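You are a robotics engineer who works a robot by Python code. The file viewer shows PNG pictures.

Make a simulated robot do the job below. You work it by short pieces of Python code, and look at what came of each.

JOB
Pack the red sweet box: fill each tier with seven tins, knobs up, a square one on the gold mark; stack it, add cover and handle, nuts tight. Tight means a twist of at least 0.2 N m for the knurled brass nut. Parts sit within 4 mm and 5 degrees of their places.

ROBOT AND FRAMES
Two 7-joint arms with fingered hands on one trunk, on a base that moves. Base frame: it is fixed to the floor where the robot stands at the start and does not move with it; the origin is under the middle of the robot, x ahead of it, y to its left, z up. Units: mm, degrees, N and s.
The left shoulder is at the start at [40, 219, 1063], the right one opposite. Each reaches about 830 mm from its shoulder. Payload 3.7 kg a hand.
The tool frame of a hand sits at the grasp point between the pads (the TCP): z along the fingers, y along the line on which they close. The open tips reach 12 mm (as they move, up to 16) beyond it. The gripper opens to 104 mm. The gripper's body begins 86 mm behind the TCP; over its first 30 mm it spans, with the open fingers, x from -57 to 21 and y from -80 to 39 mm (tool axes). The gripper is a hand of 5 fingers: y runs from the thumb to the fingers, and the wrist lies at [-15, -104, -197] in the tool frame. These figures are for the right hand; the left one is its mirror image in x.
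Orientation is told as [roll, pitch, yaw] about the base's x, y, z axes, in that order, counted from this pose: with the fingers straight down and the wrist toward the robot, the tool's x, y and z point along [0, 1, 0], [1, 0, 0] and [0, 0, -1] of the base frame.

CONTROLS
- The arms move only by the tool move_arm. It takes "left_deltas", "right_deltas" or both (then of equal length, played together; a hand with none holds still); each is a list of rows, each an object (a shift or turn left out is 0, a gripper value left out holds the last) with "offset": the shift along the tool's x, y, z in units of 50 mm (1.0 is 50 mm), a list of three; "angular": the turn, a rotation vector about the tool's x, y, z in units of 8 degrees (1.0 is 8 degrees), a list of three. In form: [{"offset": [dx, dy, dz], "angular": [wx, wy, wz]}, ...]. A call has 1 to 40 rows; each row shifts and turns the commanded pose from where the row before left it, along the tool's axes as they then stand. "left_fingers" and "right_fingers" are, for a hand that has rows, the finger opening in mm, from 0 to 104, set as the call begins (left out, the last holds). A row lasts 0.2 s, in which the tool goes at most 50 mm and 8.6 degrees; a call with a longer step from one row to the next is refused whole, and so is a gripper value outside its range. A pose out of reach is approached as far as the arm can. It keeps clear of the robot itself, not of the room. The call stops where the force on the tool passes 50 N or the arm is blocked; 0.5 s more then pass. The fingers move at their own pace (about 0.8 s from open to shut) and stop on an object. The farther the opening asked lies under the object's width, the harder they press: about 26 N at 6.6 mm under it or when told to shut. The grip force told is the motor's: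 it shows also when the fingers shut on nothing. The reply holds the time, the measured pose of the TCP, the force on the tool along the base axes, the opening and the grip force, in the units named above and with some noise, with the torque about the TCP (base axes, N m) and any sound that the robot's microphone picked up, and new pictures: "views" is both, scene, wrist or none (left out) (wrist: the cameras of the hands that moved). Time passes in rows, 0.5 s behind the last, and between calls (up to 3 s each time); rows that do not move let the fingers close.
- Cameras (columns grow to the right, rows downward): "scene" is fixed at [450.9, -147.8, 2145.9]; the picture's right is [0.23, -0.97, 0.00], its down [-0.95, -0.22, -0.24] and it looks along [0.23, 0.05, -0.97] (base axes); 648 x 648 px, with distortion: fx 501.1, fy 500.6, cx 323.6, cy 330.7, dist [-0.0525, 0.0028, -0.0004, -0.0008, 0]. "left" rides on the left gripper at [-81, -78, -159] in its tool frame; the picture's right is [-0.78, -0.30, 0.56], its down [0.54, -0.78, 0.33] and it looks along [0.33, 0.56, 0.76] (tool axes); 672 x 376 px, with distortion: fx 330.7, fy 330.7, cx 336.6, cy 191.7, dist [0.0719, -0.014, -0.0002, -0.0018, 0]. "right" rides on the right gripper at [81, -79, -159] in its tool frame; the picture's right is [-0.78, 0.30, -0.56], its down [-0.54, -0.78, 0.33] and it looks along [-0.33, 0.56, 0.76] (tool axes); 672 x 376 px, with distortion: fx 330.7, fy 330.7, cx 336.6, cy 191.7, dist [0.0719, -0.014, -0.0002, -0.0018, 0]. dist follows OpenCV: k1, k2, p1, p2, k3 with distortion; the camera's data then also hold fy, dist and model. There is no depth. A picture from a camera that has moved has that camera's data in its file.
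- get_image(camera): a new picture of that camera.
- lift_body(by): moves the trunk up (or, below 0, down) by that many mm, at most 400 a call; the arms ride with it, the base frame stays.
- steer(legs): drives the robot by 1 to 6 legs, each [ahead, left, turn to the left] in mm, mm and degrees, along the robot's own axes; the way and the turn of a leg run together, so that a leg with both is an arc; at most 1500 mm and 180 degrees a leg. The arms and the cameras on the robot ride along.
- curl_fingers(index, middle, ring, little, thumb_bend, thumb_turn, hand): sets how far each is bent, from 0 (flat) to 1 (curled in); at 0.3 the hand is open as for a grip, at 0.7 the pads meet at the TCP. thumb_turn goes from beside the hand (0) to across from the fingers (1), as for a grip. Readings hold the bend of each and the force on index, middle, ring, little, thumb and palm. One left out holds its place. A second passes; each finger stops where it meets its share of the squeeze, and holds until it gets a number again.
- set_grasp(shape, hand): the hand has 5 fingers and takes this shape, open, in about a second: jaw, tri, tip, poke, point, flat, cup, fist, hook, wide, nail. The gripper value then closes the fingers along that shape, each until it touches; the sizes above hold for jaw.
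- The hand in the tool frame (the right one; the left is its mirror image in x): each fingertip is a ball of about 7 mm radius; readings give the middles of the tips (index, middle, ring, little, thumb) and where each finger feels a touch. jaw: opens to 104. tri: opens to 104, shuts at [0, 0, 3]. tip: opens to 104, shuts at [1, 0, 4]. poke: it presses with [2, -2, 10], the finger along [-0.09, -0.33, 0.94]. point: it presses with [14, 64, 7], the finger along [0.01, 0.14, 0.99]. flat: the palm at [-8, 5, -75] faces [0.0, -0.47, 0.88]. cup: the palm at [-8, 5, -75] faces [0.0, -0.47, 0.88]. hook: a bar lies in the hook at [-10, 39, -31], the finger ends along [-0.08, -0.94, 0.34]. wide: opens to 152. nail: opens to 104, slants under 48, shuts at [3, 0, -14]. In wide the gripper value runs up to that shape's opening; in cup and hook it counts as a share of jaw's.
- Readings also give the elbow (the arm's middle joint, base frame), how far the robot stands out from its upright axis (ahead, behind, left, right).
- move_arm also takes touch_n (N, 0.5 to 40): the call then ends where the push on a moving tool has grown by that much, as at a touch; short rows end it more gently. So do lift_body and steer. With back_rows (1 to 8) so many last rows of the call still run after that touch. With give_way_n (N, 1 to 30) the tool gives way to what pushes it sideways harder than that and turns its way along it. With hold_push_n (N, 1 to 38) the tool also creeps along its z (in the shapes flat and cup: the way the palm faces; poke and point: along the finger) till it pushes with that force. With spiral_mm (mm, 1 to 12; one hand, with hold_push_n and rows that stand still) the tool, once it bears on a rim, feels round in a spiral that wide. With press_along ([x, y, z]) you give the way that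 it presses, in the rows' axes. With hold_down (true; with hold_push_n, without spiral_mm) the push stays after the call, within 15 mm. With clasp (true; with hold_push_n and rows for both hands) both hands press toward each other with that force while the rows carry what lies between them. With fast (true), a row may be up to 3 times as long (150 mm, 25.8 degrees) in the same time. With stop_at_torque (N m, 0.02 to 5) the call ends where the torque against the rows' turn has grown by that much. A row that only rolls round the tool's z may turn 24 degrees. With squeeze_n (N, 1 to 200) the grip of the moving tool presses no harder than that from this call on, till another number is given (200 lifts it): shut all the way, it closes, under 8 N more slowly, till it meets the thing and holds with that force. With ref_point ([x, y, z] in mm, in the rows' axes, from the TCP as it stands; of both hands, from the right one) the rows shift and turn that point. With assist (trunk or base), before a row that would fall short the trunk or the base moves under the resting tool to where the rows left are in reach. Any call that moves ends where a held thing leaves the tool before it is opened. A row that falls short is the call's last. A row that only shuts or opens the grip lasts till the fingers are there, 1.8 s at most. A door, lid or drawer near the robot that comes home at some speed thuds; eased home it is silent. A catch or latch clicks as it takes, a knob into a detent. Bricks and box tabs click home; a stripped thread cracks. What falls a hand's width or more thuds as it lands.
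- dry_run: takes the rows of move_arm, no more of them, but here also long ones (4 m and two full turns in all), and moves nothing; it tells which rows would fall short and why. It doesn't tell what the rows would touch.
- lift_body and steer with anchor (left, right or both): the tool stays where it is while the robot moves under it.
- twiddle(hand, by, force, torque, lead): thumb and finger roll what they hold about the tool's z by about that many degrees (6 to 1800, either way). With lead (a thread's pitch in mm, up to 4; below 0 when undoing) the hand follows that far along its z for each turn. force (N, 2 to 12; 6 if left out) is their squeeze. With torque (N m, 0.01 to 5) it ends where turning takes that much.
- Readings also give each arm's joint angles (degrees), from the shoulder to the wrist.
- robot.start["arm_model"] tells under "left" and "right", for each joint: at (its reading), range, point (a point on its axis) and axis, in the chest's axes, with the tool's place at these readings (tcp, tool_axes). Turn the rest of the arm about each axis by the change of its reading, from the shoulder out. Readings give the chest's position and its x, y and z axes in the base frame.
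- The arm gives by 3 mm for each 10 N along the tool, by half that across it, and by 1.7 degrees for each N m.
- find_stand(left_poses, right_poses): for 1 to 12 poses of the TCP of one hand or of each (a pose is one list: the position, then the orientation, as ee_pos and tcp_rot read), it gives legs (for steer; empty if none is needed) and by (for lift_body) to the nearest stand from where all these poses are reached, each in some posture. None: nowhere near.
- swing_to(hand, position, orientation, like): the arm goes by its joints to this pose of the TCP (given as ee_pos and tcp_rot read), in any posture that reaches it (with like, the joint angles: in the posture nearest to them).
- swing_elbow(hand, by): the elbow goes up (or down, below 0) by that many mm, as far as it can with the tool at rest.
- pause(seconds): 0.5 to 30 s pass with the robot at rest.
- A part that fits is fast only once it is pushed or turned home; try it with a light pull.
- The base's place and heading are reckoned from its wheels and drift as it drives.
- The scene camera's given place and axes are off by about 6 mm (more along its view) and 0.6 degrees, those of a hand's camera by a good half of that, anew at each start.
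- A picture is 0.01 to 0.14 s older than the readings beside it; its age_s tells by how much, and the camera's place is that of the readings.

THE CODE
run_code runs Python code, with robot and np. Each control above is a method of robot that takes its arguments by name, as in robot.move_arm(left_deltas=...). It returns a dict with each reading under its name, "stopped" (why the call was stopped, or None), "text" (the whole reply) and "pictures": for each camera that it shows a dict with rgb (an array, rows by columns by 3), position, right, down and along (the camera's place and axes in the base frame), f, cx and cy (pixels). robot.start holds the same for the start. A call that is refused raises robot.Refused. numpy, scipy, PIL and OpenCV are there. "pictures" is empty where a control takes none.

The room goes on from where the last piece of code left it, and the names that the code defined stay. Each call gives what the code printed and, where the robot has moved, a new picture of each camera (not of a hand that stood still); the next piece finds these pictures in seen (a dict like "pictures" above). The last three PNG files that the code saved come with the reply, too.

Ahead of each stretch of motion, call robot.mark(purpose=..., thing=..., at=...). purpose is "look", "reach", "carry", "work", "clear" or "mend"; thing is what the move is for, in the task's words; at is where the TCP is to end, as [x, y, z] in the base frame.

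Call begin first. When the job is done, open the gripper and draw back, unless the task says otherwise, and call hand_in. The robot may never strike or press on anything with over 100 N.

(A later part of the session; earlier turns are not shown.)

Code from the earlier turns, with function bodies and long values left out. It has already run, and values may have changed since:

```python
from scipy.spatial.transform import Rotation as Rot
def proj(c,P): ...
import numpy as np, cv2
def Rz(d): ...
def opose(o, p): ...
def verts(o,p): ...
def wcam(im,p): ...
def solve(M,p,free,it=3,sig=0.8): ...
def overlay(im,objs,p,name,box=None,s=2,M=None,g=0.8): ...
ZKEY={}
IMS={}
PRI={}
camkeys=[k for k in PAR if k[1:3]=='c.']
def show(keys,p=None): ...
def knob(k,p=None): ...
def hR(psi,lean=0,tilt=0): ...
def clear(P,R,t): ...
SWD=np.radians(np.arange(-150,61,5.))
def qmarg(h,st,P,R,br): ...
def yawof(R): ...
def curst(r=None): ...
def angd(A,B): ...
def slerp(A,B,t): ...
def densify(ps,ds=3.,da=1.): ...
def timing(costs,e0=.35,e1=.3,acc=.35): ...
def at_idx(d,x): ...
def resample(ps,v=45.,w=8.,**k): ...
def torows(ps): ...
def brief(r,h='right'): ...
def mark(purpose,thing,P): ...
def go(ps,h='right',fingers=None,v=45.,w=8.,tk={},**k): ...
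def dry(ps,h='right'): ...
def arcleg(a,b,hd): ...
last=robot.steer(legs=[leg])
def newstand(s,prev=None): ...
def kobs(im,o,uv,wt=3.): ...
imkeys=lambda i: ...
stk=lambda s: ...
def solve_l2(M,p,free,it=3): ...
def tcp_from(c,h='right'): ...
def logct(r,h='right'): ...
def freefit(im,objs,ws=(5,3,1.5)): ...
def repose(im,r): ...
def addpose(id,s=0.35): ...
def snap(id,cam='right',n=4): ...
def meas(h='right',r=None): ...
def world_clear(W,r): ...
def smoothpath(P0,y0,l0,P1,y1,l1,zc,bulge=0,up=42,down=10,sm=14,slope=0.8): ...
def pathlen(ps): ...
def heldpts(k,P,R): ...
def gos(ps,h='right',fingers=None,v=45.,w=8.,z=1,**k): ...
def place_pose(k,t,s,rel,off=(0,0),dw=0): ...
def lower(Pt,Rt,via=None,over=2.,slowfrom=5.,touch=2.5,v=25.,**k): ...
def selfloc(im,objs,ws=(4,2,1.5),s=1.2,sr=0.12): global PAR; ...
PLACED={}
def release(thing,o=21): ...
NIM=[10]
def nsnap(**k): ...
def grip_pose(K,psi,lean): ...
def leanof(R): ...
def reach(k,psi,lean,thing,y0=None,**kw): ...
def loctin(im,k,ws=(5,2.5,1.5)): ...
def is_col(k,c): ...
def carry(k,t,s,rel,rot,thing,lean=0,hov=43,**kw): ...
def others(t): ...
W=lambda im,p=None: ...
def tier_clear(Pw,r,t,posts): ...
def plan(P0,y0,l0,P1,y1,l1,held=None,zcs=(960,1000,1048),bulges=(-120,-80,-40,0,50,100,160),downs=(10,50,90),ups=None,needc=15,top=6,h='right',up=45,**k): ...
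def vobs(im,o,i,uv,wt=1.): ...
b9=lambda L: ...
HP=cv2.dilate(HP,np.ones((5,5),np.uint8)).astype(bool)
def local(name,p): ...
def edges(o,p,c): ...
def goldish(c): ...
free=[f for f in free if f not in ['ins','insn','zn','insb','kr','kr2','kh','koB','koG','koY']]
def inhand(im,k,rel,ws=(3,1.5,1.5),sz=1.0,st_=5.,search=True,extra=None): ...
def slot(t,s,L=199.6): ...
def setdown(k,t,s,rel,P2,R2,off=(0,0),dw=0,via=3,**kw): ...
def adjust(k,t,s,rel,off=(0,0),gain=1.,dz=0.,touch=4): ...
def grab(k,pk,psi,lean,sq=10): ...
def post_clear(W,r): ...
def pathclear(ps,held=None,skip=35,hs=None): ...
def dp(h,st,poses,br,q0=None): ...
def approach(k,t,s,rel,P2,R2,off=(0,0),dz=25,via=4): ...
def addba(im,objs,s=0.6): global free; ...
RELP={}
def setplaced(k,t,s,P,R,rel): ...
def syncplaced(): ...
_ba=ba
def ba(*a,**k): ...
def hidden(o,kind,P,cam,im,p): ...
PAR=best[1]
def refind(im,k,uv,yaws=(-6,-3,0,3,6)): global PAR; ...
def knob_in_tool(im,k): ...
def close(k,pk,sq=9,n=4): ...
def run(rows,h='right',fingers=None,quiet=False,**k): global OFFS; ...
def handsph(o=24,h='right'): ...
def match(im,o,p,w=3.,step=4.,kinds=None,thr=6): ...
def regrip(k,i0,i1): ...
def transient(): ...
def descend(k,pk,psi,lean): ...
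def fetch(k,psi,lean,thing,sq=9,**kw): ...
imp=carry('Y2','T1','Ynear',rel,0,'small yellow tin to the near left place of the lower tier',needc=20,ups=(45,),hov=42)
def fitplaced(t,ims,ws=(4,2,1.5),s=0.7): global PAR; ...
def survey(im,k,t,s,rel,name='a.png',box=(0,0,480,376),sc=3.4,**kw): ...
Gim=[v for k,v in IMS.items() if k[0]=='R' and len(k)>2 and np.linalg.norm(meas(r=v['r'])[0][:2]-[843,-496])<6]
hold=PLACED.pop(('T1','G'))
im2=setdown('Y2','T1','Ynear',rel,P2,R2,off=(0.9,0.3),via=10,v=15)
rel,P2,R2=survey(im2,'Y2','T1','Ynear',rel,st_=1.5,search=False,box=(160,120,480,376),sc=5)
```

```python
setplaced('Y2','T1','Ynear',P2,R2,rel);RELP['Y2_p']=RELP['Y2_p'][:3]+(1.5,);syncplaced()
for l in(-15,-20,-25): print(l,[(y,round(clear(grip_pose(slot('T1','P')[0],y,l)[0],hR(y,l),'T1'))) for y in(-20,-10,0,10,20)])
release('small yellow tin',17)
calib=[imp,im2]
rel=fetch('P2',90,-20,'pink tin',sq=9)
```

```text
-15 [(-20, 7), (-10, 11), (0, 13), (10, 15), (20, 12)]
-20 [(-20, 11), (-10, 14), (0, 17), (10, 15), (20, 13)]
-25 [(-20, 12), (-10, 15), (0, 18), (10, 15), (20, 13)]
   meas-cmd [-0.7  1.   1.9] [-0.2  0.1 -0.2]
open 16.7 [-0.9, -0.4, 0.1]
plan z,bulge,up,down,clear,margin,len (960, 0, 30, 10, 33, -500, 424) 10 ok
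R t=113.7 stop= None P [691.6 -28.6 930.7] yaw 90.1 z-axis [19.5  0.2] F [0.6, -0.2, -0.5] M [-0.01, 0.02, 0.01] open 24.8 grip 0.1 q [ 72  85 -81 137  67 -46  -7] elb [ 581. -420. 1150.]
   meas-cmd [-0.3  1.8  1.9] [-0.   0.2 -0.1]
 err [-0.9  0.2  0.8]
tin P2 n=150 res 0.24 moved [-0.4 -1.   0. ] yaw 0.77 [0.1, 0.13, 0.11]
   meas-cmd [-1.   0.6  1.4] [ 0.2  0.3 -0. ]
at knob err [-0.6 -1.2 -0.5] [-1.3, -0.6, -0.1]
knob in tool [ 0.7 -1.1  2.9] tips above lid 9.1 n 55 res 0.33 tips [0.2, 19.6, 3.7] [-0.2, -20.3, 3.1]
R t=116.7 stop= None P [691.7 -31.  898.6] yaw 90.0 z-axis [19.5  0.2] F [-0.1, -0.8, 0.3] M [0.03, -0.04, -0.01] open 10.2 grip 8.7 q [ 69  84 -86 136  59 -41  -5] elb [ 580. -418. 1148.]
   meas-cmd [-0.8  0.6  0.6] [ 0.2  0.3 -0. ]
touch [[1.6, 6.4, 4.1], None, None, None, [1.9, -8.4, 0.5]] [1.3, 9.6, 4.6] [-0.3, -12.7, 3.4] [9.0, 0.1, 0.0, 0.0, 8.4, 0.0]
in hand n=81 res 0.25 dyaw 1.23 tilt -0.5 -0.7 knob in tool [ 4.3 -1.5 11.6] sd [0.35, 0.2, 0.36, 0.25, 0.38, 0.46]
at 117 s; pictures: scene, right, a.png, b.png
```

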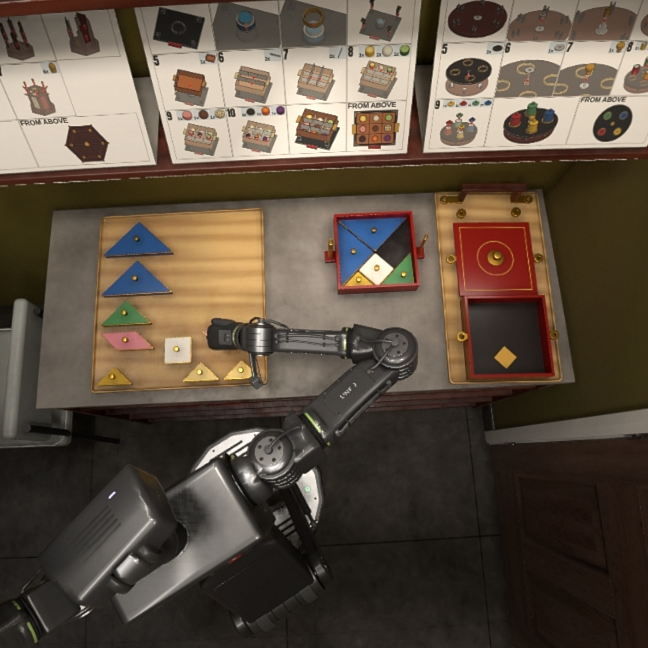

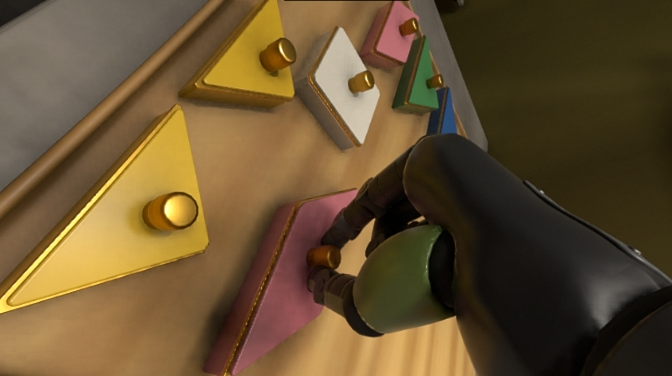

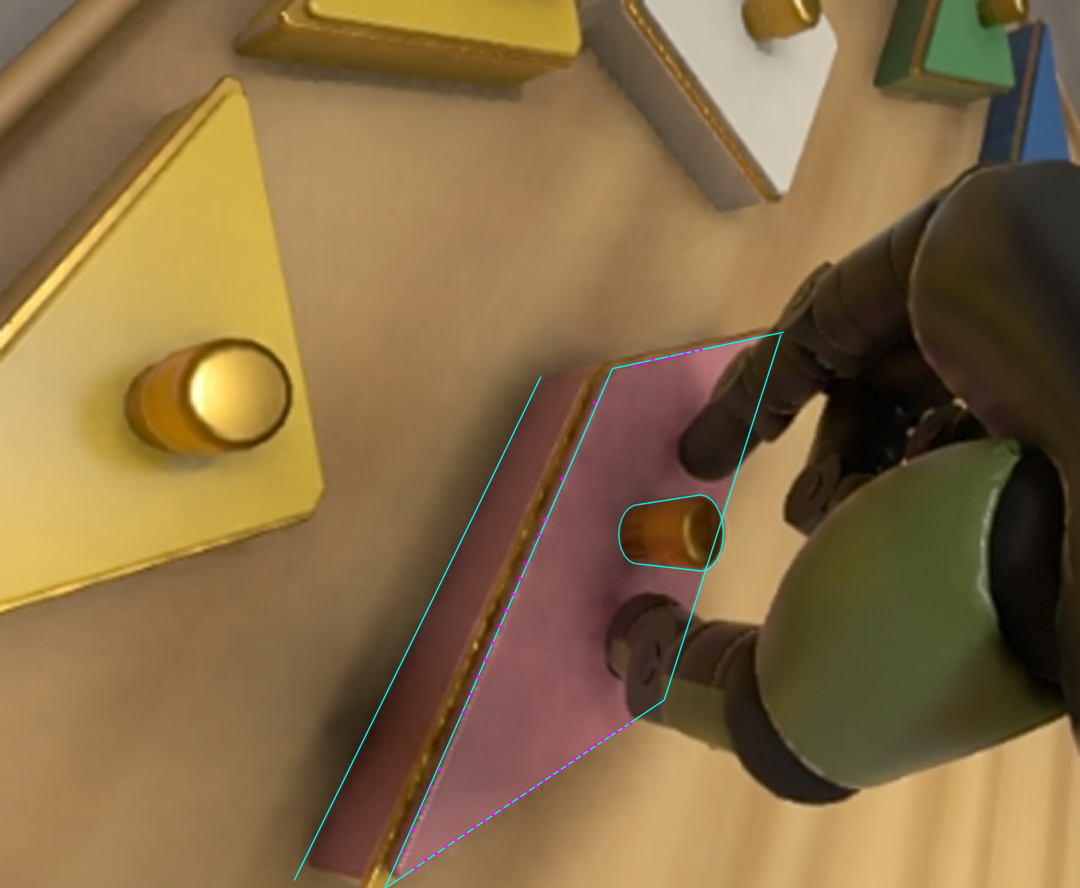

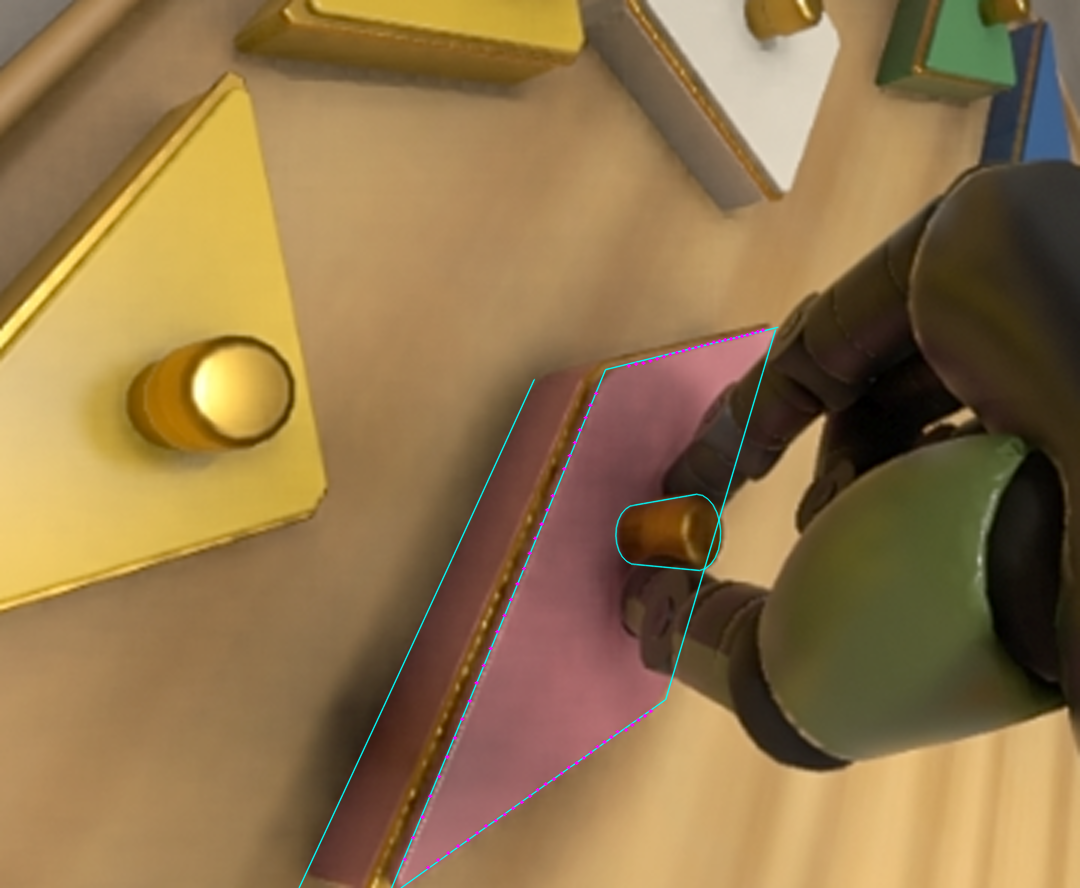

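```python
relP=rel;imP=IMS['R%d'%NIM[0]]
pl=['W1_p','B4_p','B2_p']
for i in('R25','R26','R30','R31','R20'):
    IMS[i]['kinds']=('rimo_n','rimo_f','rimi_n','rimi_f');addba(IMS[i],['T1']+pl,s=0.6)
free=list(dict.fromkeys(free+[o+f for o in pl for f in('.a','.b','.w')]))
for o in pl:
    for f in('.a','.b','.w'): PRI.pop(o+f,None)
    PAR.pop(o+'.z');ZKEY[o]='zT1tin'
PAR['zT1tin']=PAR['T1.z']-PAR['DT1']+20;free.append('zT1tin')
addba(fetch.imh,['Y3','Y4','W2'])
_ba(['R25','R26','R30','R31','R20',fetch.imh['id']],ws=(5,3,1.5))
print(PAR['zT1tin']-PAR['T1.z']);show(camkeys[:6])
for i in('R25','R26','R30','R31','R20'): show(imkeys(i))
Rt,ct=opose('T1',PAR)
for o in pl:
    l=Rt.T@(np.array([PAR[o+'.a'],PAR[o+'.b'],0])-ct);RELP[o]=('T1',l[0],l[1],PAR[o+'.w']-PAR['T1.w']);print(o,np.round(RELP[o][1:],2))
free=[f for f in free if f!='zT1tin'];syncplaced()
rel=inhand(imP,'P2',relP,sz=0.6,st_=0.6,search=False)
```

```text
BA 7651 0.317
rc.x=0.53(0.67)  rc.y=-1.64(0.45)  rc.z=0.52(0.82)  rc.rx=0.22(0.06)  rc.ry=0.19(0.04)  rc.rz=-0.22(0.06)
L=199.09(0.23)  ins=2.33(0.00)  kr=7.05(0.00)  kh=15.81(0.00)  wo=107.26(0.18)  wi=100.54(0.17)  HT1=47.30(0.67)  DT1=41.17(0.20)  DT2=41.50(1.30)  mk=30.60(0.57)  mc=50.60(0.60)  ztin=887.23(1.11)  koB=8.25(0.00)  koG=5.74(0.00)  koY=4.42(0.00)  insn=1.88(0.00)  zn=-0.18(0.00)  kr2=5.77(0.00)
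s1.a=-0.29(0.72)  s1.b=1.23(0.89)  s1.w=0.25(0.07)
T1.a=916.37(0.86)  T1.b=-423.74(1.06)  T1.z=910.71(1.16)  T1.w=0.62(0.12)
T2.a=667.63(1.40)  T2.b=-753.29(1.65)  T2.z=908.41(3.98)  T2.w=-1.31(0.26)
-21.304068187668577
sc.x=-4.55(2.70)  sc.y=-0.71(2.91)  sc.z=-10.83(1.58)  sc.rx=-0.06(0.12)  sc.ry=0.13(0.12)  sc.rz=-0.24(0.09)
R25.x=-0.49(0.36)  R25.y=-0.28(0.36)  R25.z=0.16(0.32)  R25.rx=0.02(0.07)  R25.ry=0.08(0.07)  R25.rz=-0.00(0.06)
R26.x=0.72(0.33)  R26.y=0.14(0.34)  R26.z=1.12(0.31)  R26.rx=-0.02(0.07)  R26.ry=-0.02(0.07)  R26.rz=0.01(0.06)
R30.x=-0.70(0.41)  R30.y=0.32(0.41)  R30.z=-0.05(0.45)  R30.rx=0.02(0.07)  R30.ry=0.04(0.07)  R30.rz=0.02(0.07)
R31.x=-0.57(0.40)  R31.y=0.32(0.40)  R31.z=-0.11(0.40)  R31.rx=0.02(0.07)  R31.ry=0.06(0.07)  R31.rz=-0.01(0.07)
R20.x=0.06(0.35)  R20.y=0.04(0.37)  R20.z=-0.80(0.37)  R20.rx=0.02(0.07)  R20.ry=0.04(0.07)  R20.rz=-0.01(0.07)
W1_p [-49.3   0.   44.7]
B4_p [ 68.5  -0.2 179.8]
B2_p [  0.9  66.7 -90.3]
in hand n=80 res 0.23 dyaw 0.15 tilt -0.5 -1.1 knob in tool [ 4.9 -0.7 12.1] sd [0.34, 0.2, 0.35, 0.24, 0.38, 0.46]
at 117 s; pictures: none, as the robot has not moved
```

```python
imp=carry('P2','T1','P',rel,-90,'pink tin to the right side of the lower tier',lean=-20,needc=16,ups=(45,),hov=42)
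if imp: imp['notbot']=True;rel,P2,R2=survey(imp,'P2','T1','P',rel,st_=2,search=False)
```

```text
plan z,bulge,up,down,clear,margin,len (1048, 0, 45, 10, 30, 7, 656) 15 ok
R t=121.3 stop= None P [ 943.5 -500.   953.4] yaw -0.8 z-axis [ -0.1 -19.8] F [-0.7, -0.5, -2.0] M [-0.04, -0.05, -0.01] open 10.3 grip 8.8 q [ 77  93 -81  68  67 -51   8] elb [ 545. -446. 1169.]
   meas-cmd [-0.2 -1.   0.3] [-0.   0.1  0.3]
 err [ 0.6 -1.2  2.8] [7.8, 0.0, 0.0, 0.1, 8.0, 0.1] [[0.8, 6.5, 4.0], None, None, None, [1.5, -6.9, 3.2]]
in hand n=77 res 0.09 dyaw -1.17 tilt -1.0 1.2 knob in tool [ 5.7 -1.3 11.2] sd [0.28, 0.5, 0.43, 0.37, 0.71, 0.53]
selfloc n=293 res 0.34 dTCP [0.6 1.  0.2] drot [0.15, 0.09, -0.01] sd [0.28, 0.3, 0.28]
knob - slot [ 0.7  0.9 51.5] yaw err -0.82 tilt [-0.9  1.3]
at 121 s; pictures: scene, right, a.png
```

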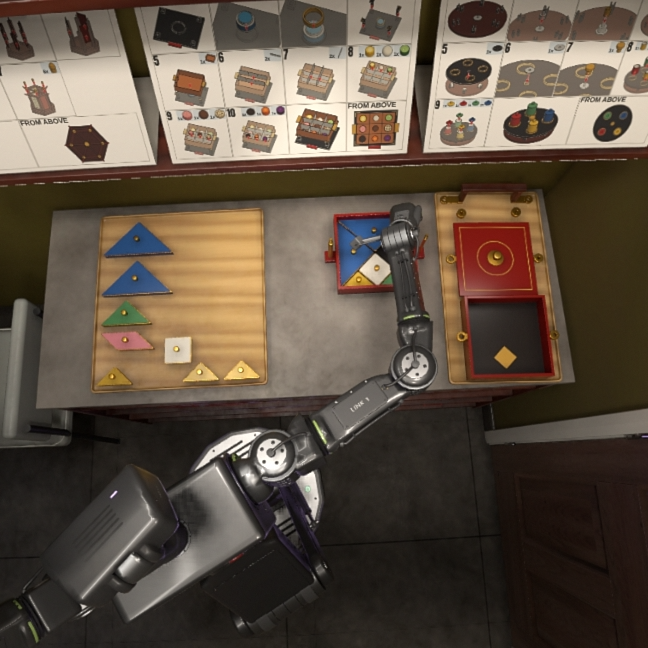

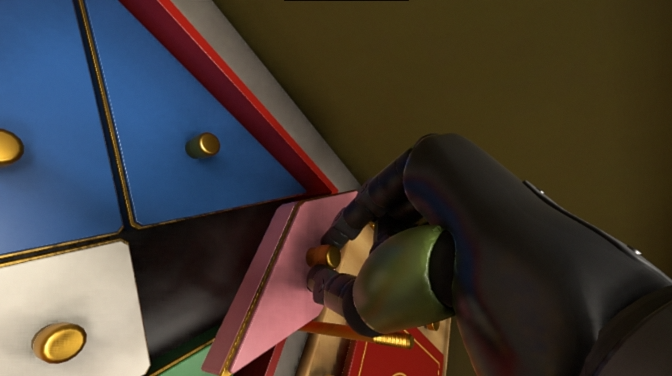

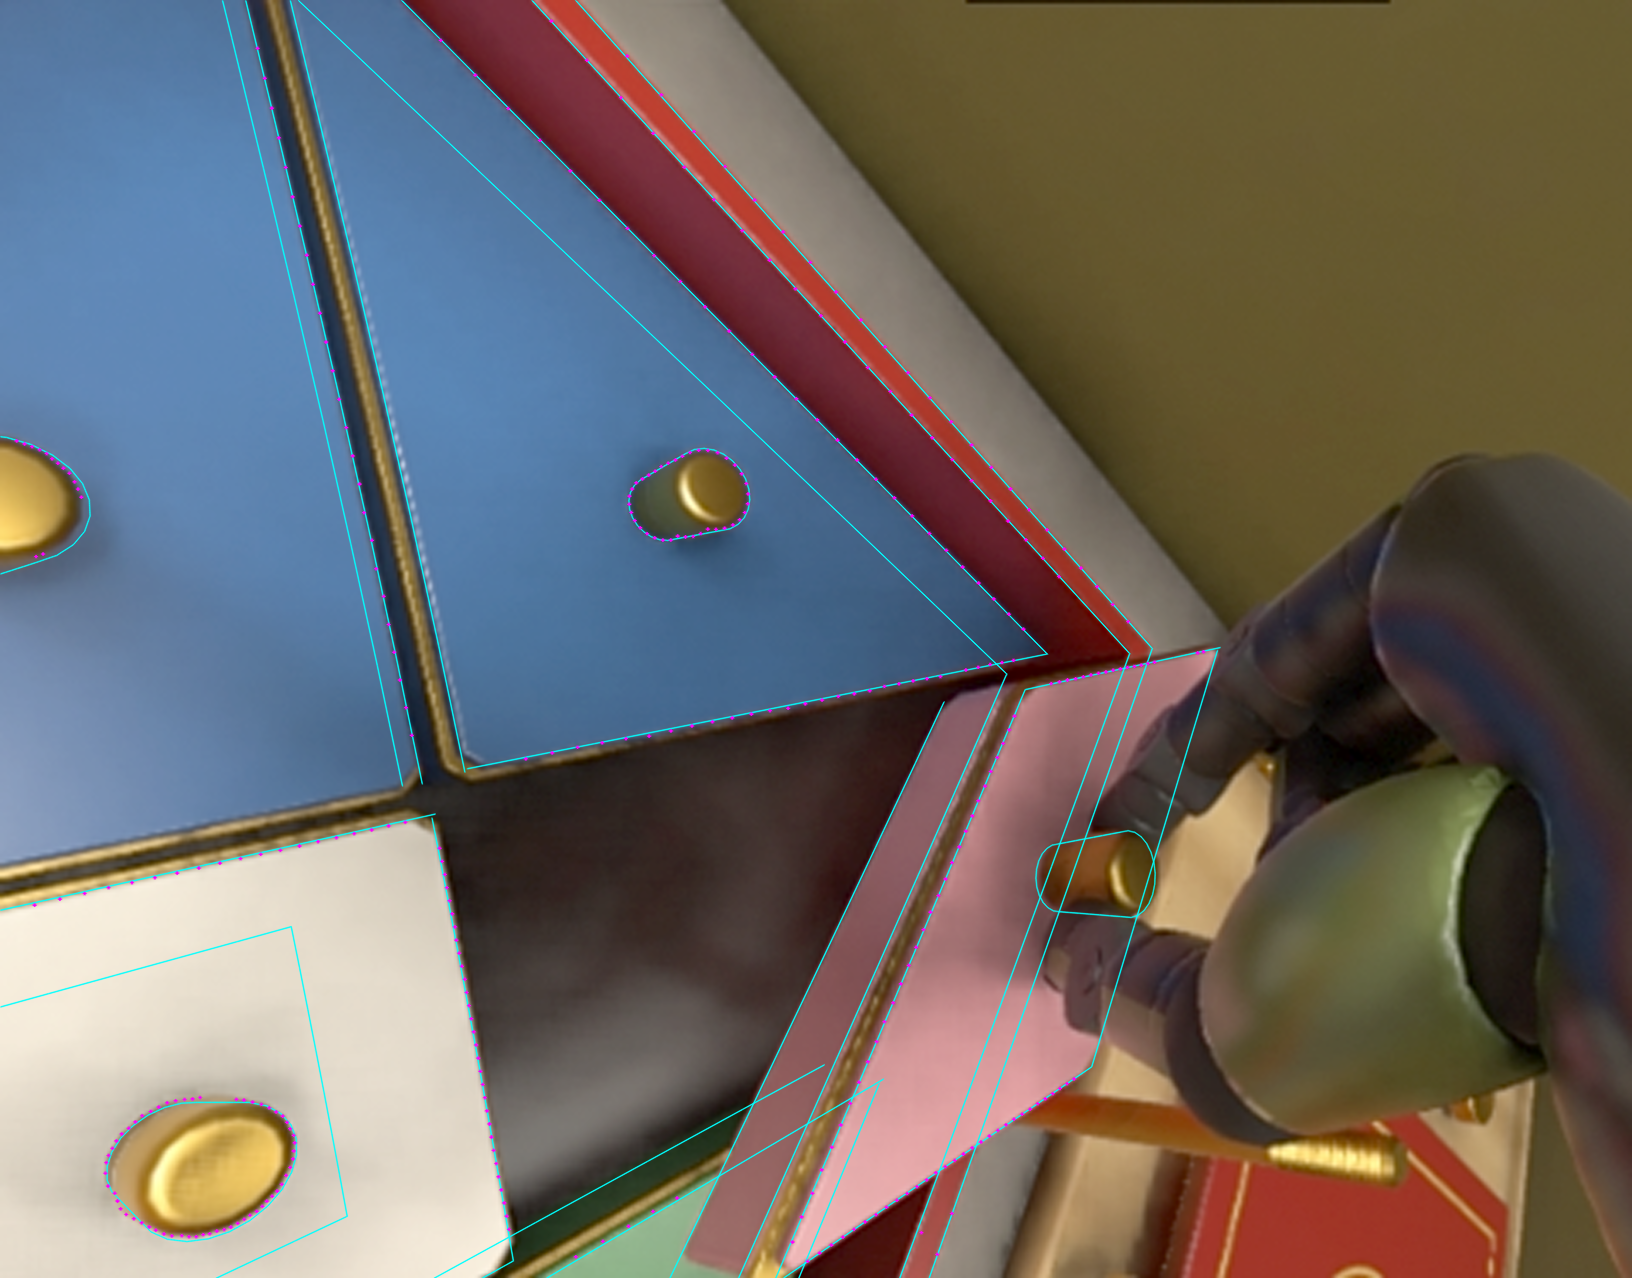

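```python
def lower(Pt,Rt,via=None,over=1.,slowfrom=5.,touch=3.5,v=25.,slide=(0,0),**k):
    P,R=meas();sl=np.array([slide[0],slide[1],0.]);ps=[(P,R)]+([(np.array([Pt[0],Pt[1],via]),Rt)] if via else [])
    if sl.any(): ps+=[(Pt+[0,0,14],Rt)]
    ps+=[(Pt+sl*0.8+[0,0,slowfrom],Rt)]
    ps=resample(ps,v,4,e0=.4,e1=.3);n=int(np.ceil((slowfrom+over)/1.5))
    ps+=[(Pt+sl+[0,0,slowfrom-(slowfrom+over)*(i+1)/n],Rt) for i in range(n)]
    return run(torows(ps),touch_n=touch,**k)
im2=setdown('P2','T1','P',rel,P2,R2,off=(-0.2,1.0),via=8,v=15,slide=(1.0,-1.6));im2['notbot']=True
rel,P2,R2=survey(im2,'P2','T1','P',rel,st_=1.5,search=False)
```

```text
to [ -1.1  -0.1 -51.5] turn 1.8 hand clear 13.0
R t=124.4 stop= None P [ 943.8 -499.3  901.8] yaw -0.3 z-axis [  1.3 -18.9] F [1.0, 0.5, -0.2] M [0.02, 0.0, -0.02] open 10.3 grip 9.7 q [ 71  92 -87  67  69 -40  14] elb [ 549. -442. 1165.]
   meas-cmd [0.1 1.4 1.2] [-0.   0.1 -0. ]
 at [ 1.5  0.8 -0.1] [7.9, 0.0, 0.1, 0.0, 8.3, 0.0]
in hand n=73 res 0.09 dyaw -0.06 tilt -0.4 0.3 knob in tool [ 5.7 -1.4 10.9] sd [0.27, 0.5, 0.47, 0.31, 0.64, 0.46]
selfloc n=335 res 0.37 dTCP [-0.1 -0.3  0.1] drot [-0.0, 0.02, -0.17] sd [0.14, 0.2, 0.19]
knob - slot [0.5 0.5 0.1] yaw err -0.54 tilt [-0.4  0.3]
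at 124 s; pictures: scene, right, a.png
```

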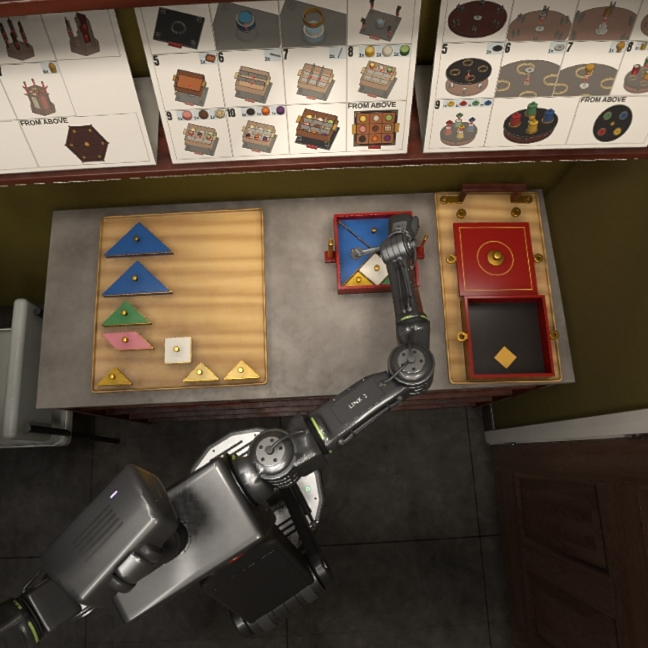

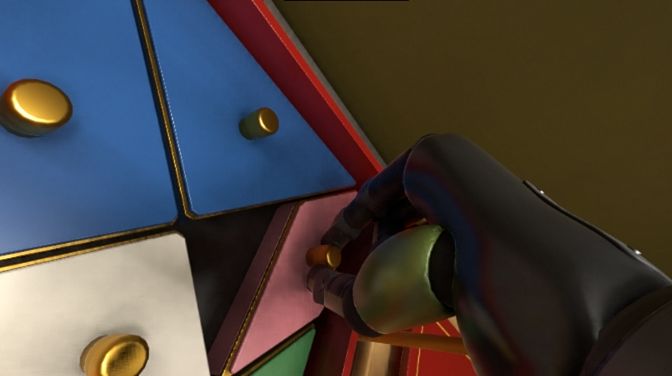

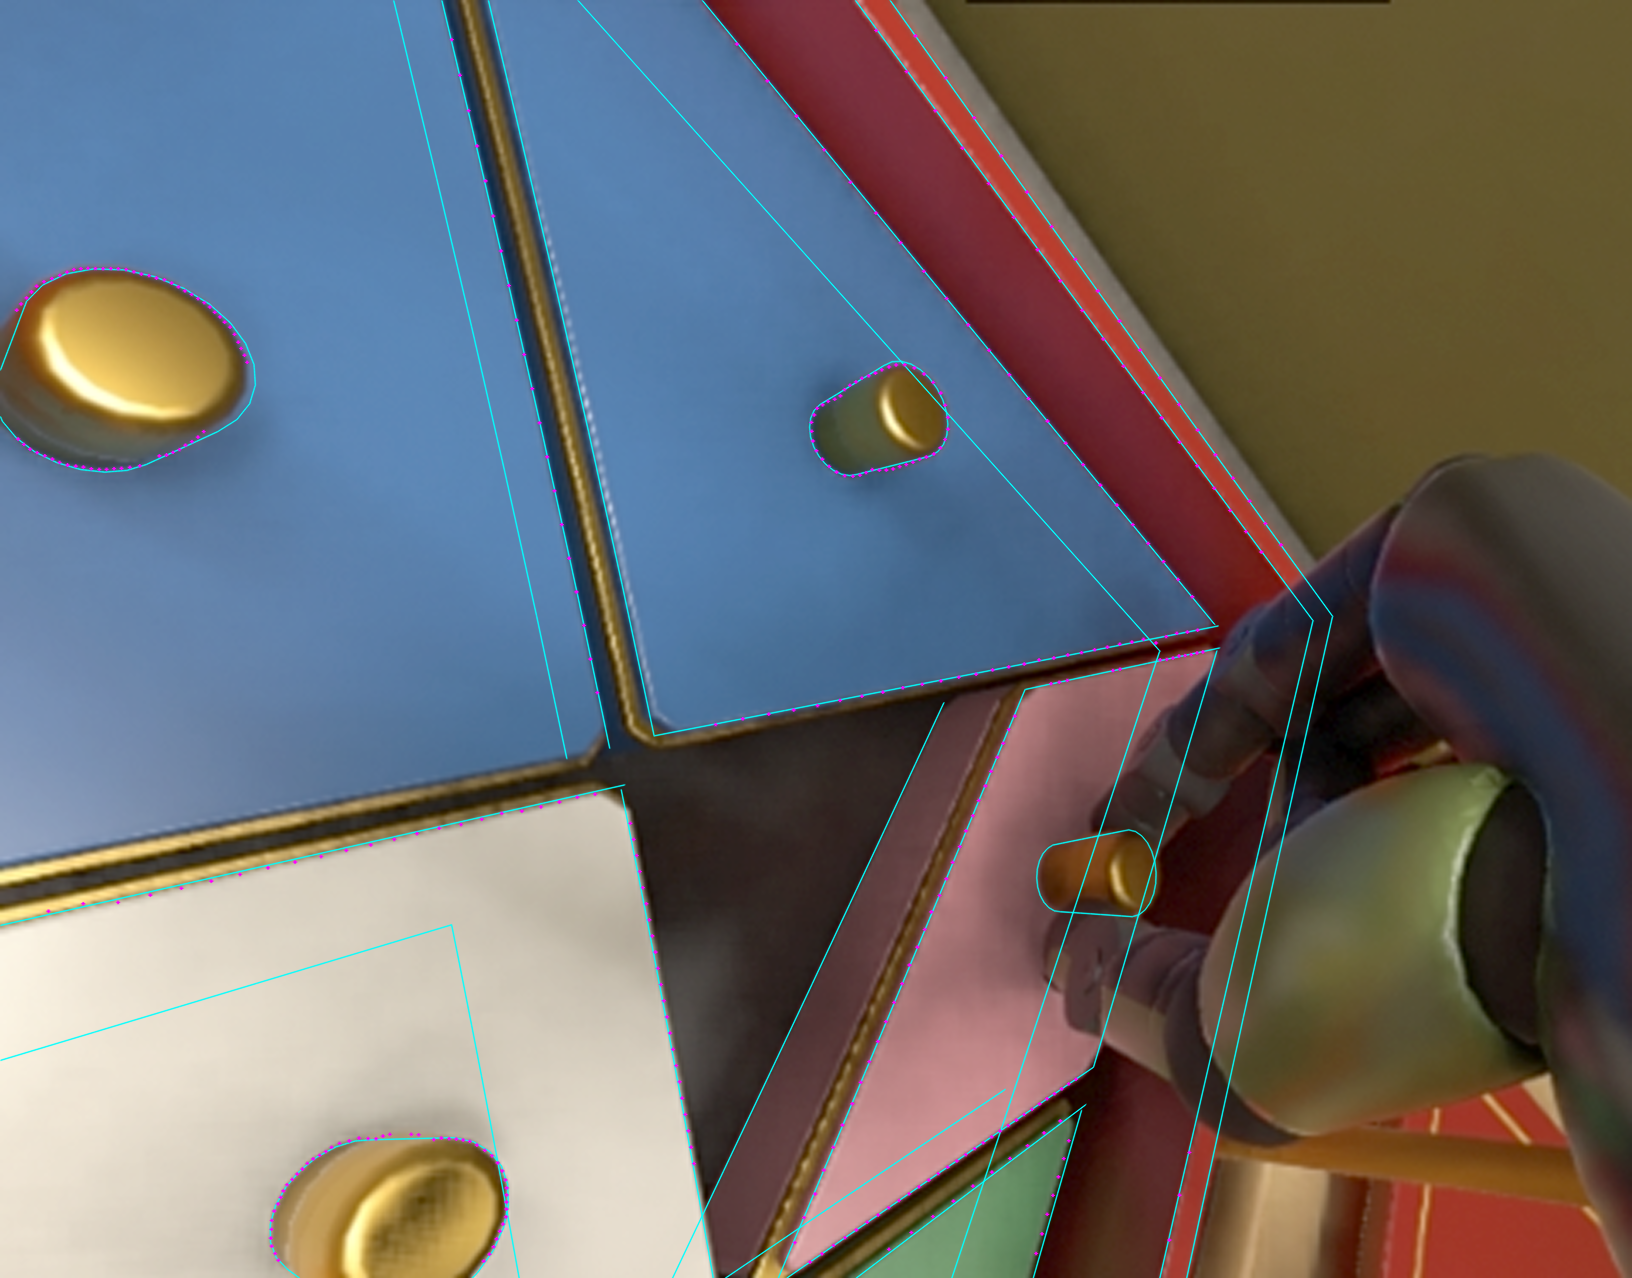

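```python
setplaced('P2','T1','P',P2,R2,rel)
release('pink tin',17)
st=curst();print(st)
YW=np.arange(-180,200,15)
print('     ',' '.join('%4d'%y for y in YW))
for k in('Y1','Y3','Y4'):
    for l in(0,-20): print(k,'%3d'%l,' '.join('%4d'%max(-99,qmarg('right',st,knob(k)+[0,0,13],hR(y,l),0)[1].max()) for y in YW))
for t in('T1','T2'):
    for l in(0,-20): print(t,'%3d'%l,' '.join('%4d'%max(-99,qmarg('right',st,slot(t,'Ymid')[0]+[0,0,13],hR(y,l),0)[1].max()) for y in YW))
P,R=meas()
for k,y in(('Y3',-15),('Y4',-15),('Y1',-15),('Y3',165),('Y4',165),('Y3',-150),('Y4',-150)):
    ps=smoothpath(P,0,-20,knob(k)+[0,0,43],y,0,1048,0,up=30,down=10);print(k,y,dry(ps[1:]))
```

```text
meas-cmd [-0.1  1.7  1. ] [-0. -0. -0.]
open 14.5 [0.0, -0.7, 1.4]
[np.float64(240.90997992688366), np.float64(-4.004401180873784), np.float64(30.033967820371366), np.float64(1162.5)]
      -180 -165 -150 -135 -120 -105  -90  -75  -60  -45  -30  -15    0   15   30   45   60   75   90  105  120  135  150  165  180  195
Y1   0   23   16    9    4    0    0   -3    1    5    8   11   15   19   25   30   36   36   38   41   45   43   40   35   30   23   16
Y1 -20   38   32   24   14    1   -4  -24  -21   -4   -1    1    4    8   13   17   23   29   35   33   34   38   43   46   43   38   32
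Y3   0   36   32   29   26   23   21   15    8    0   -3    4    8    3    0   -2   -2    0    3    8   14   19   25   31   35   36   32
Y3 -20   31   36   31   24   15    8    2    8   13   17   19   20   16    9    3    0   -3   -4   -2    0    6   12   18   25   31   36
Y4   0   27   28   25   23   21   20   16    9    1   -3   -4   -8  -12  -13  -13  -10   -6   -1    3    8   14   18   22   25   27   28
Y4 -20   23   27   28   20   14    6    0    4    8   12    9    3   -2   -7  -12  -14  -15  -13   -8   -3    2    8   13   19   23   27
T1   0  -99  -84  -63  -39    3   31   34   33   42   53   51   49   49   47   37   10  -32  -58  -80  -98  -99  -99  -99  -99  -99  -84
T1 -20  -99  -99  -99  -99  -79  -53  -24   21   34   36   45   54   51   48   47   42   44   19  -26  -55  -81  -99  -99  -99  -99  -99
T2   0  -99  -94  -67  -40    0   19   32   37   32   23    4  -34  -60  -88  -99  -99  -99  -99  -99  -99  -99  -99  -99  -99  -99  -94
T2 -20  -99  -99  -99  -99  -77  -47   -3   21   37   34   34   27   19   -4  -49  -79  -99  -99  -99  -99  -99  -99  -99  -99  -99  -99
Y3 -15 (18, 'every row is in reach\nright fingertips at the last pose, as now bent (base frame): [[584.0, 206.0, 927.0], [569.0, 197.0, 989.0], [567.0, 180.0, 996.0], [566.0, 169.0, 1001.0], [556.0, 205.0, 929.0]]')
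Y4 -15 (16, 'right hand would fall short: row 12, 13, 14, 15, 16 (row 12: joint 4 at its end (1 is at the shoulder); short by 36.0 mm and 2.0 degrees; the last pose is in reach with the trunk moved by -200.0 mm; with assist the robot looks for a place from which the rows are in reach)\nright fingertips at the last pose, as now bent (base frame): [[614.0, 105.0, 927.0], [599.0, 96.0, 989.0], [597.0, 79.0, 996.0], [596.0, 68.0, 1001.0], [586.0, 104.0, 929.0]]')
Y1 -15 (22, 'every row is in reach\nright fingertips at the last pose, as now bent (base frame): [[521.0, 421.0, 926.0], [506.0, 412.0, 988.0], [504.0, 395.0, 995.0], [503.0, 384.0, 1000.0], [493.0, 419.0, 928.0]]')
Y3 165 (21, 'every row is in reach\nright fingertips at the last pose, as now bent (base frame): [[558.0, 204.0, 927.0], [573.0, 213.0, 989.0], [576.0, 230.0, 996.0], [577.0, 241.0, 1001.0], [586.0, 205.0, 929.0]]')
Y4 165 (21, 'every row is in reach\nright fingertips at the last pose, as now bent (base frame): [[588.0, 103.0, 927.0], [603.0, 112.0, 989.0], [606.0, 129.0, 996.0], [607.0, 140.0, 1001.0], [616.0, 104.0, 929.0]]')
Y3 -150 (20, 'right hand would fall short: row 15, 16, 17, 18, 19, 20 (row 15: joint 2, 7 at its end (1 is at the shoulder); short by 25.0 mm and 6.0 degrees; another posture of the arm reaches the last pose; with assist the robot looks for a place from which the rows are in reach)\nright fingertips at the last pose, as now bent (base frame): [[563.0, 195.0, 927.0], [567.0, 212.0, 989.0], [557.0, 226.0, 996.0], [550.0, 234.0, 1001.0], [582.0, 216.0, 929.0]]')
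Y4 -150 (19, 'right hand would fall short: row 15, 16, 17, 18, 19 (row 15: joint 2, 7 at its end (1 is at the shoulder); short by 8.0 mm and 2.0 degrees; another posture of the arm reaches the last pose; with assist the robot looks for a place from which the rows are in reach)\nright fingertips at the last pose, as now bent (base frame): [[593.0, 94.0, 927.0], [597.0, 111.0, 989.0], [587.0, 125.0, 996.0], [580.0, 134.0, 1001.0], [612.0, 115.0, 929.0]]')
at 125 s; pictures: scene, right
```

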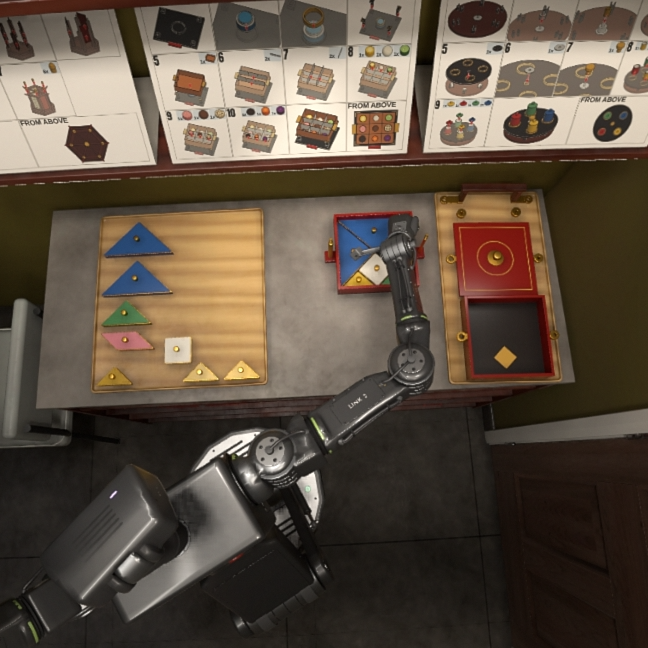

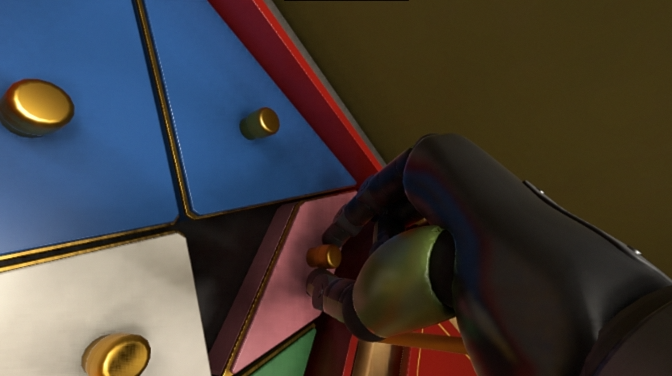

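```python
rel=fetch('Y3',-30,-20,'small yellow tin',sq=8)
```

```text
plan z,bulge,up,down,clear,margin,len (960, 0, 30, 10, 30, -500, 689) 16 ok
R t=130.3 stop= None P [607.1  43.9 929. ] yaw -30.0 z-axis [ -9.8 -16.8] F [0.9, 0.2, 0.2] M [0.0, 0.02, -0.02] open 25.3 grip 0.0 q [ 113   14 -122  118   99  -99  148] elb [ 665.  -82. 1276.]
   meas-cmd [ 1.2  1.3 -0. ] [ 0.2 -0.   0. ]
 err [ 1.2 -0.5 -0.8]
tin Y3 n=108 res 0.27 moved [1.4 2.2 0. ] yaw 1.22 [0.1, 0.15, 0.27]
   meas-cmd [-1.3  0.3  1.5] [-0.4 -0.   0.1]
at knob err [-2.5 -1.1  1.5] [0.6, -0.3, -0.5]
knob in tool [ 0.1 -0.4  3.2] tips above lid 11.1 n 6 res 0.14 tips [0.8, 18.7, 4.1] [0.6, -20.4, 3.1]
R t=133.6 stop= None P [604.9  45.6 901.5] yaw -30.0 z-axis [ -9.7 -17.4] F [-0.2, 0.3, 0.8] M [-0.02, -0.02, 0.01] open 8.4 grip 8.1 q [ 109   12 -124  116   96  -98  149] elb [ 669.  -64. 1257.]
   meas-cmd [-1.2  0.5  1.7] [-0.3 -0.1  0.1]
touch [[0.2, 4.8, 4.7], None, None, None, [-0.1, -9.7, 3.6]] [1.7, 9.3, 3.2] [-0.1, -14.4, 2.6] [7.8, 0.0, 0.0, 0.1, 7.7, 0.0]
in hand n=13 res 0.19 dyaw -0.13 tilt -0.0 -0.1 knob in tool [ 3.8 -2.6 13.6] sd [0.27, 0.65, 0.51, 0.47, 0.43, 0.59]
at 134 s; pictures: scene, right, a.png, b.png
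```

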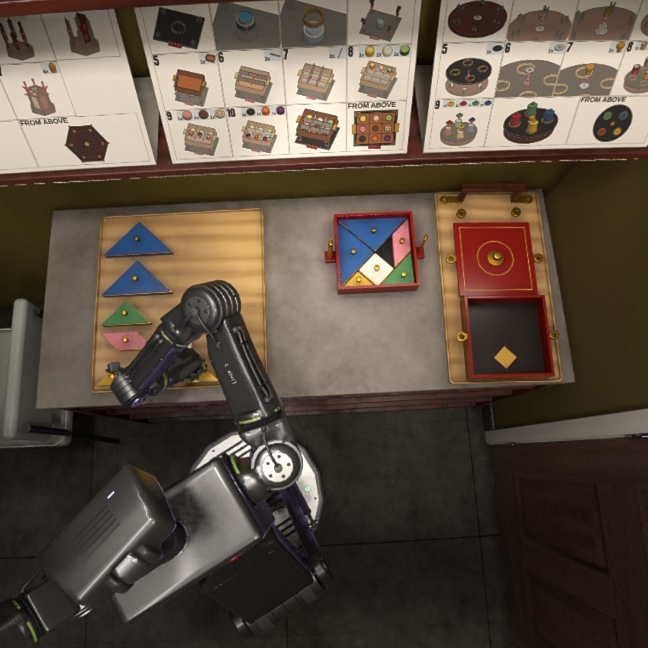

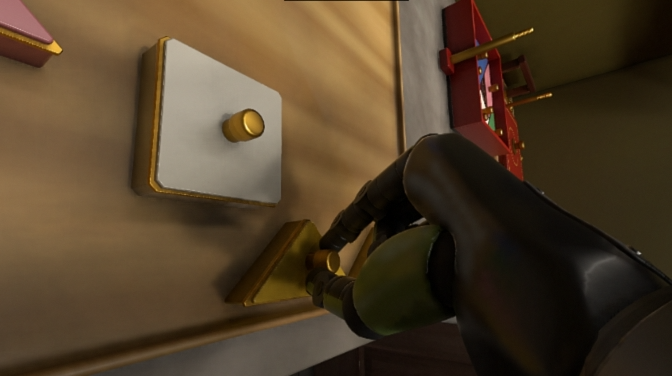

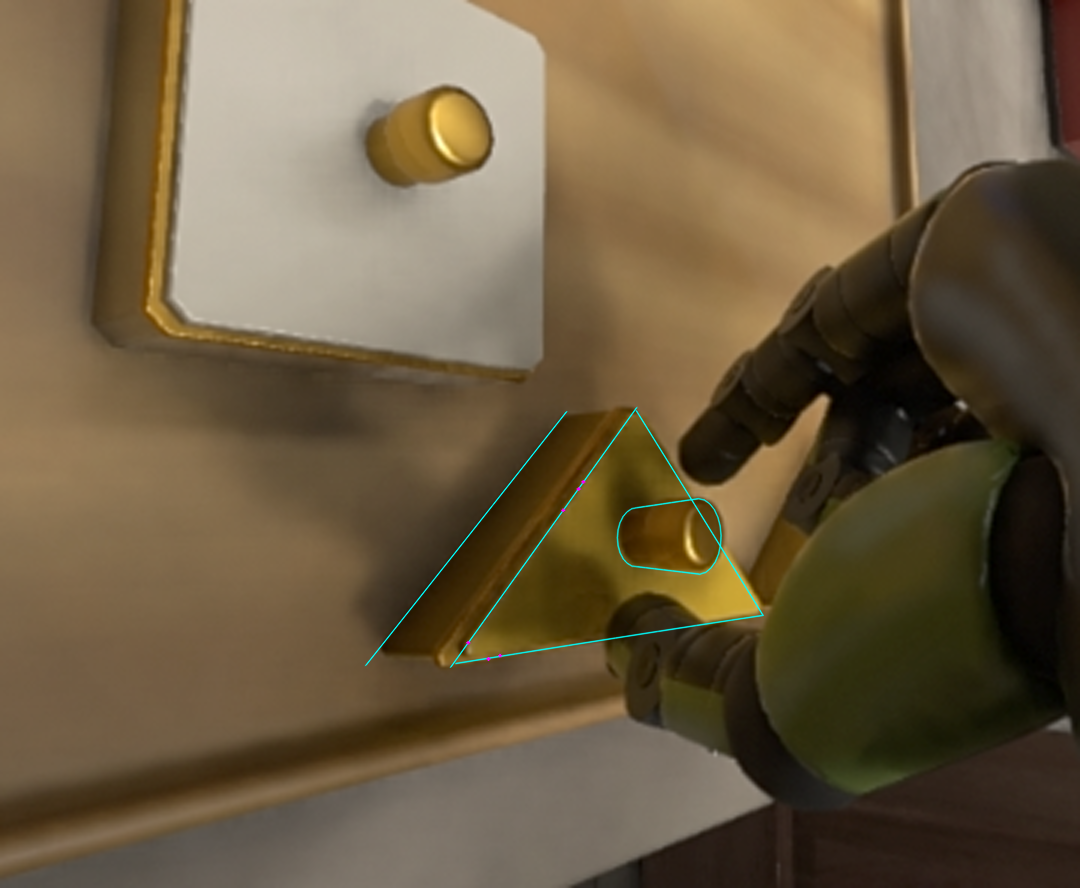

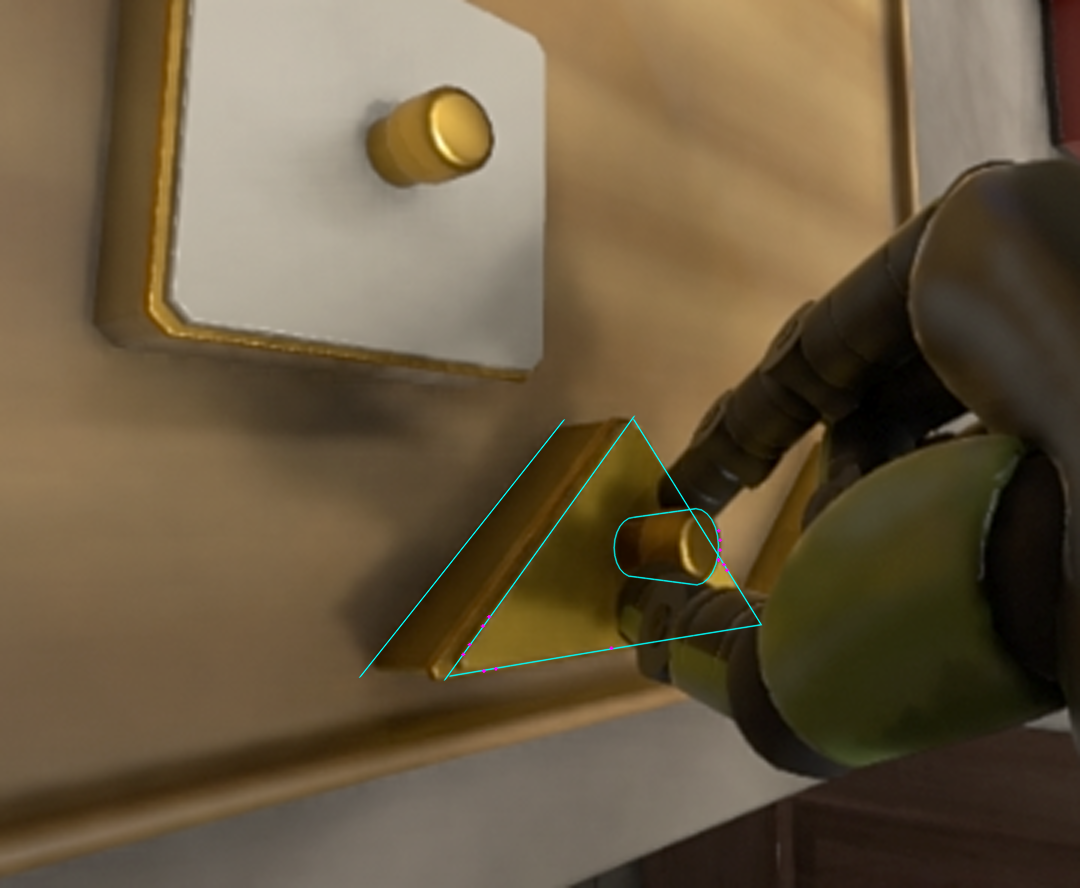

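```python
def is_col(k,c):
    r,g,b=c/(c.sum()+1e-6);s=c.sum()/3
    if k=='B': return b-r>0.05 and b>g and s>25
    if k=='G': return g-r>0.015 and g-b>0.02 and b>0.16 and s>25
    if k=='P': return r>0.365 and b>0.22 and g-b<0.04 and r-g>0.05 and s>45
    if k=='W': return s>100 and b>0.265 and r<0.39
    if k=='Y': return r>0.36 and g>0.325 and b<0.29 and s>(70 if b>0.17 else 25)
    if k=='T': return r>0.45 and g<0.28 and s>20
    return True
rel=inhand(IMS['R%d'%NIM[0]],'Y3',rel,sz=.6,st_=.6,search=False)
q,m,el=qmarg('right',curst(),*meas(),0);e=np.abs(q-last['right_joint angles']).max(1);print(np.degrees(SWD[e.argmin()]),e.min(),m[e.argmin()])
imp=carry('Y3','T1','Ymid',rel,90,'small yellow tin to the middle gap of the lower tier',lean=-20,needc=20,ups=(45,),hov=38)
if imp: imp['notbot']=True;rel,P2,R2=survey(imp,'Y3','T1','Ymid',rel,st_=2,search=False)
```

```text
in hand n=57 res 0.37 dyaw 0.67 tilt -0.1 -0.2 knob in tool [ 4.4 -2.6 13. ] sd [0.11, 0.46, 0.43, 0.27, 0.35, 0.48]
-125.00000000000001 1.6848832107400966 19.184883210740097
plan z,bulge,up,down,clear,margin,len (1048, 100, 45, 10, 27, 17, 754) 17 ok
R t=138.3 stop= None P [ 917.9 -453.1  942.9] yaw 59.2 z-axis [16.7 -9.6] F [-1.1, -0.3, -0.3] M [-0.02, -0.02, -0.04] open 8.4 grip 7.8 q [ 132   98 -128   57  115  -62  -83] elb [ 533. -454. 1136.]
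   meas-cmd [-0.4 -1.3  0.3] [0.1 0.  0.1]
 err [ 0.2 -2.5 -4.3] [7.6, 0.0, 0.1, 0.0, 7.6, 0.0] [[0.8, 4.9, 4.7], None, None, None, [0.0, -9.3, 3.3]]
in hand n=66 res 0.35 dyaw -1.14 tilt -1.2 1.4 knob in tool [ 5.1 -2.8 11.9] sd [0.63, 0.1, 0.61, 0.33, 0.73, 0.53]
selfloc n=605 res 0.55 dTCP [-0.1 -0.1 -0.1] drot [0.08, 0.03, 0.09] sd [0.14, 0.23, 0.24]
knob - slot [-1.  -2.2 40.2] yaw err -0.97 tilt [-1.1  1.4]
at 138 s; pictures: scene, right, left, a.png
```

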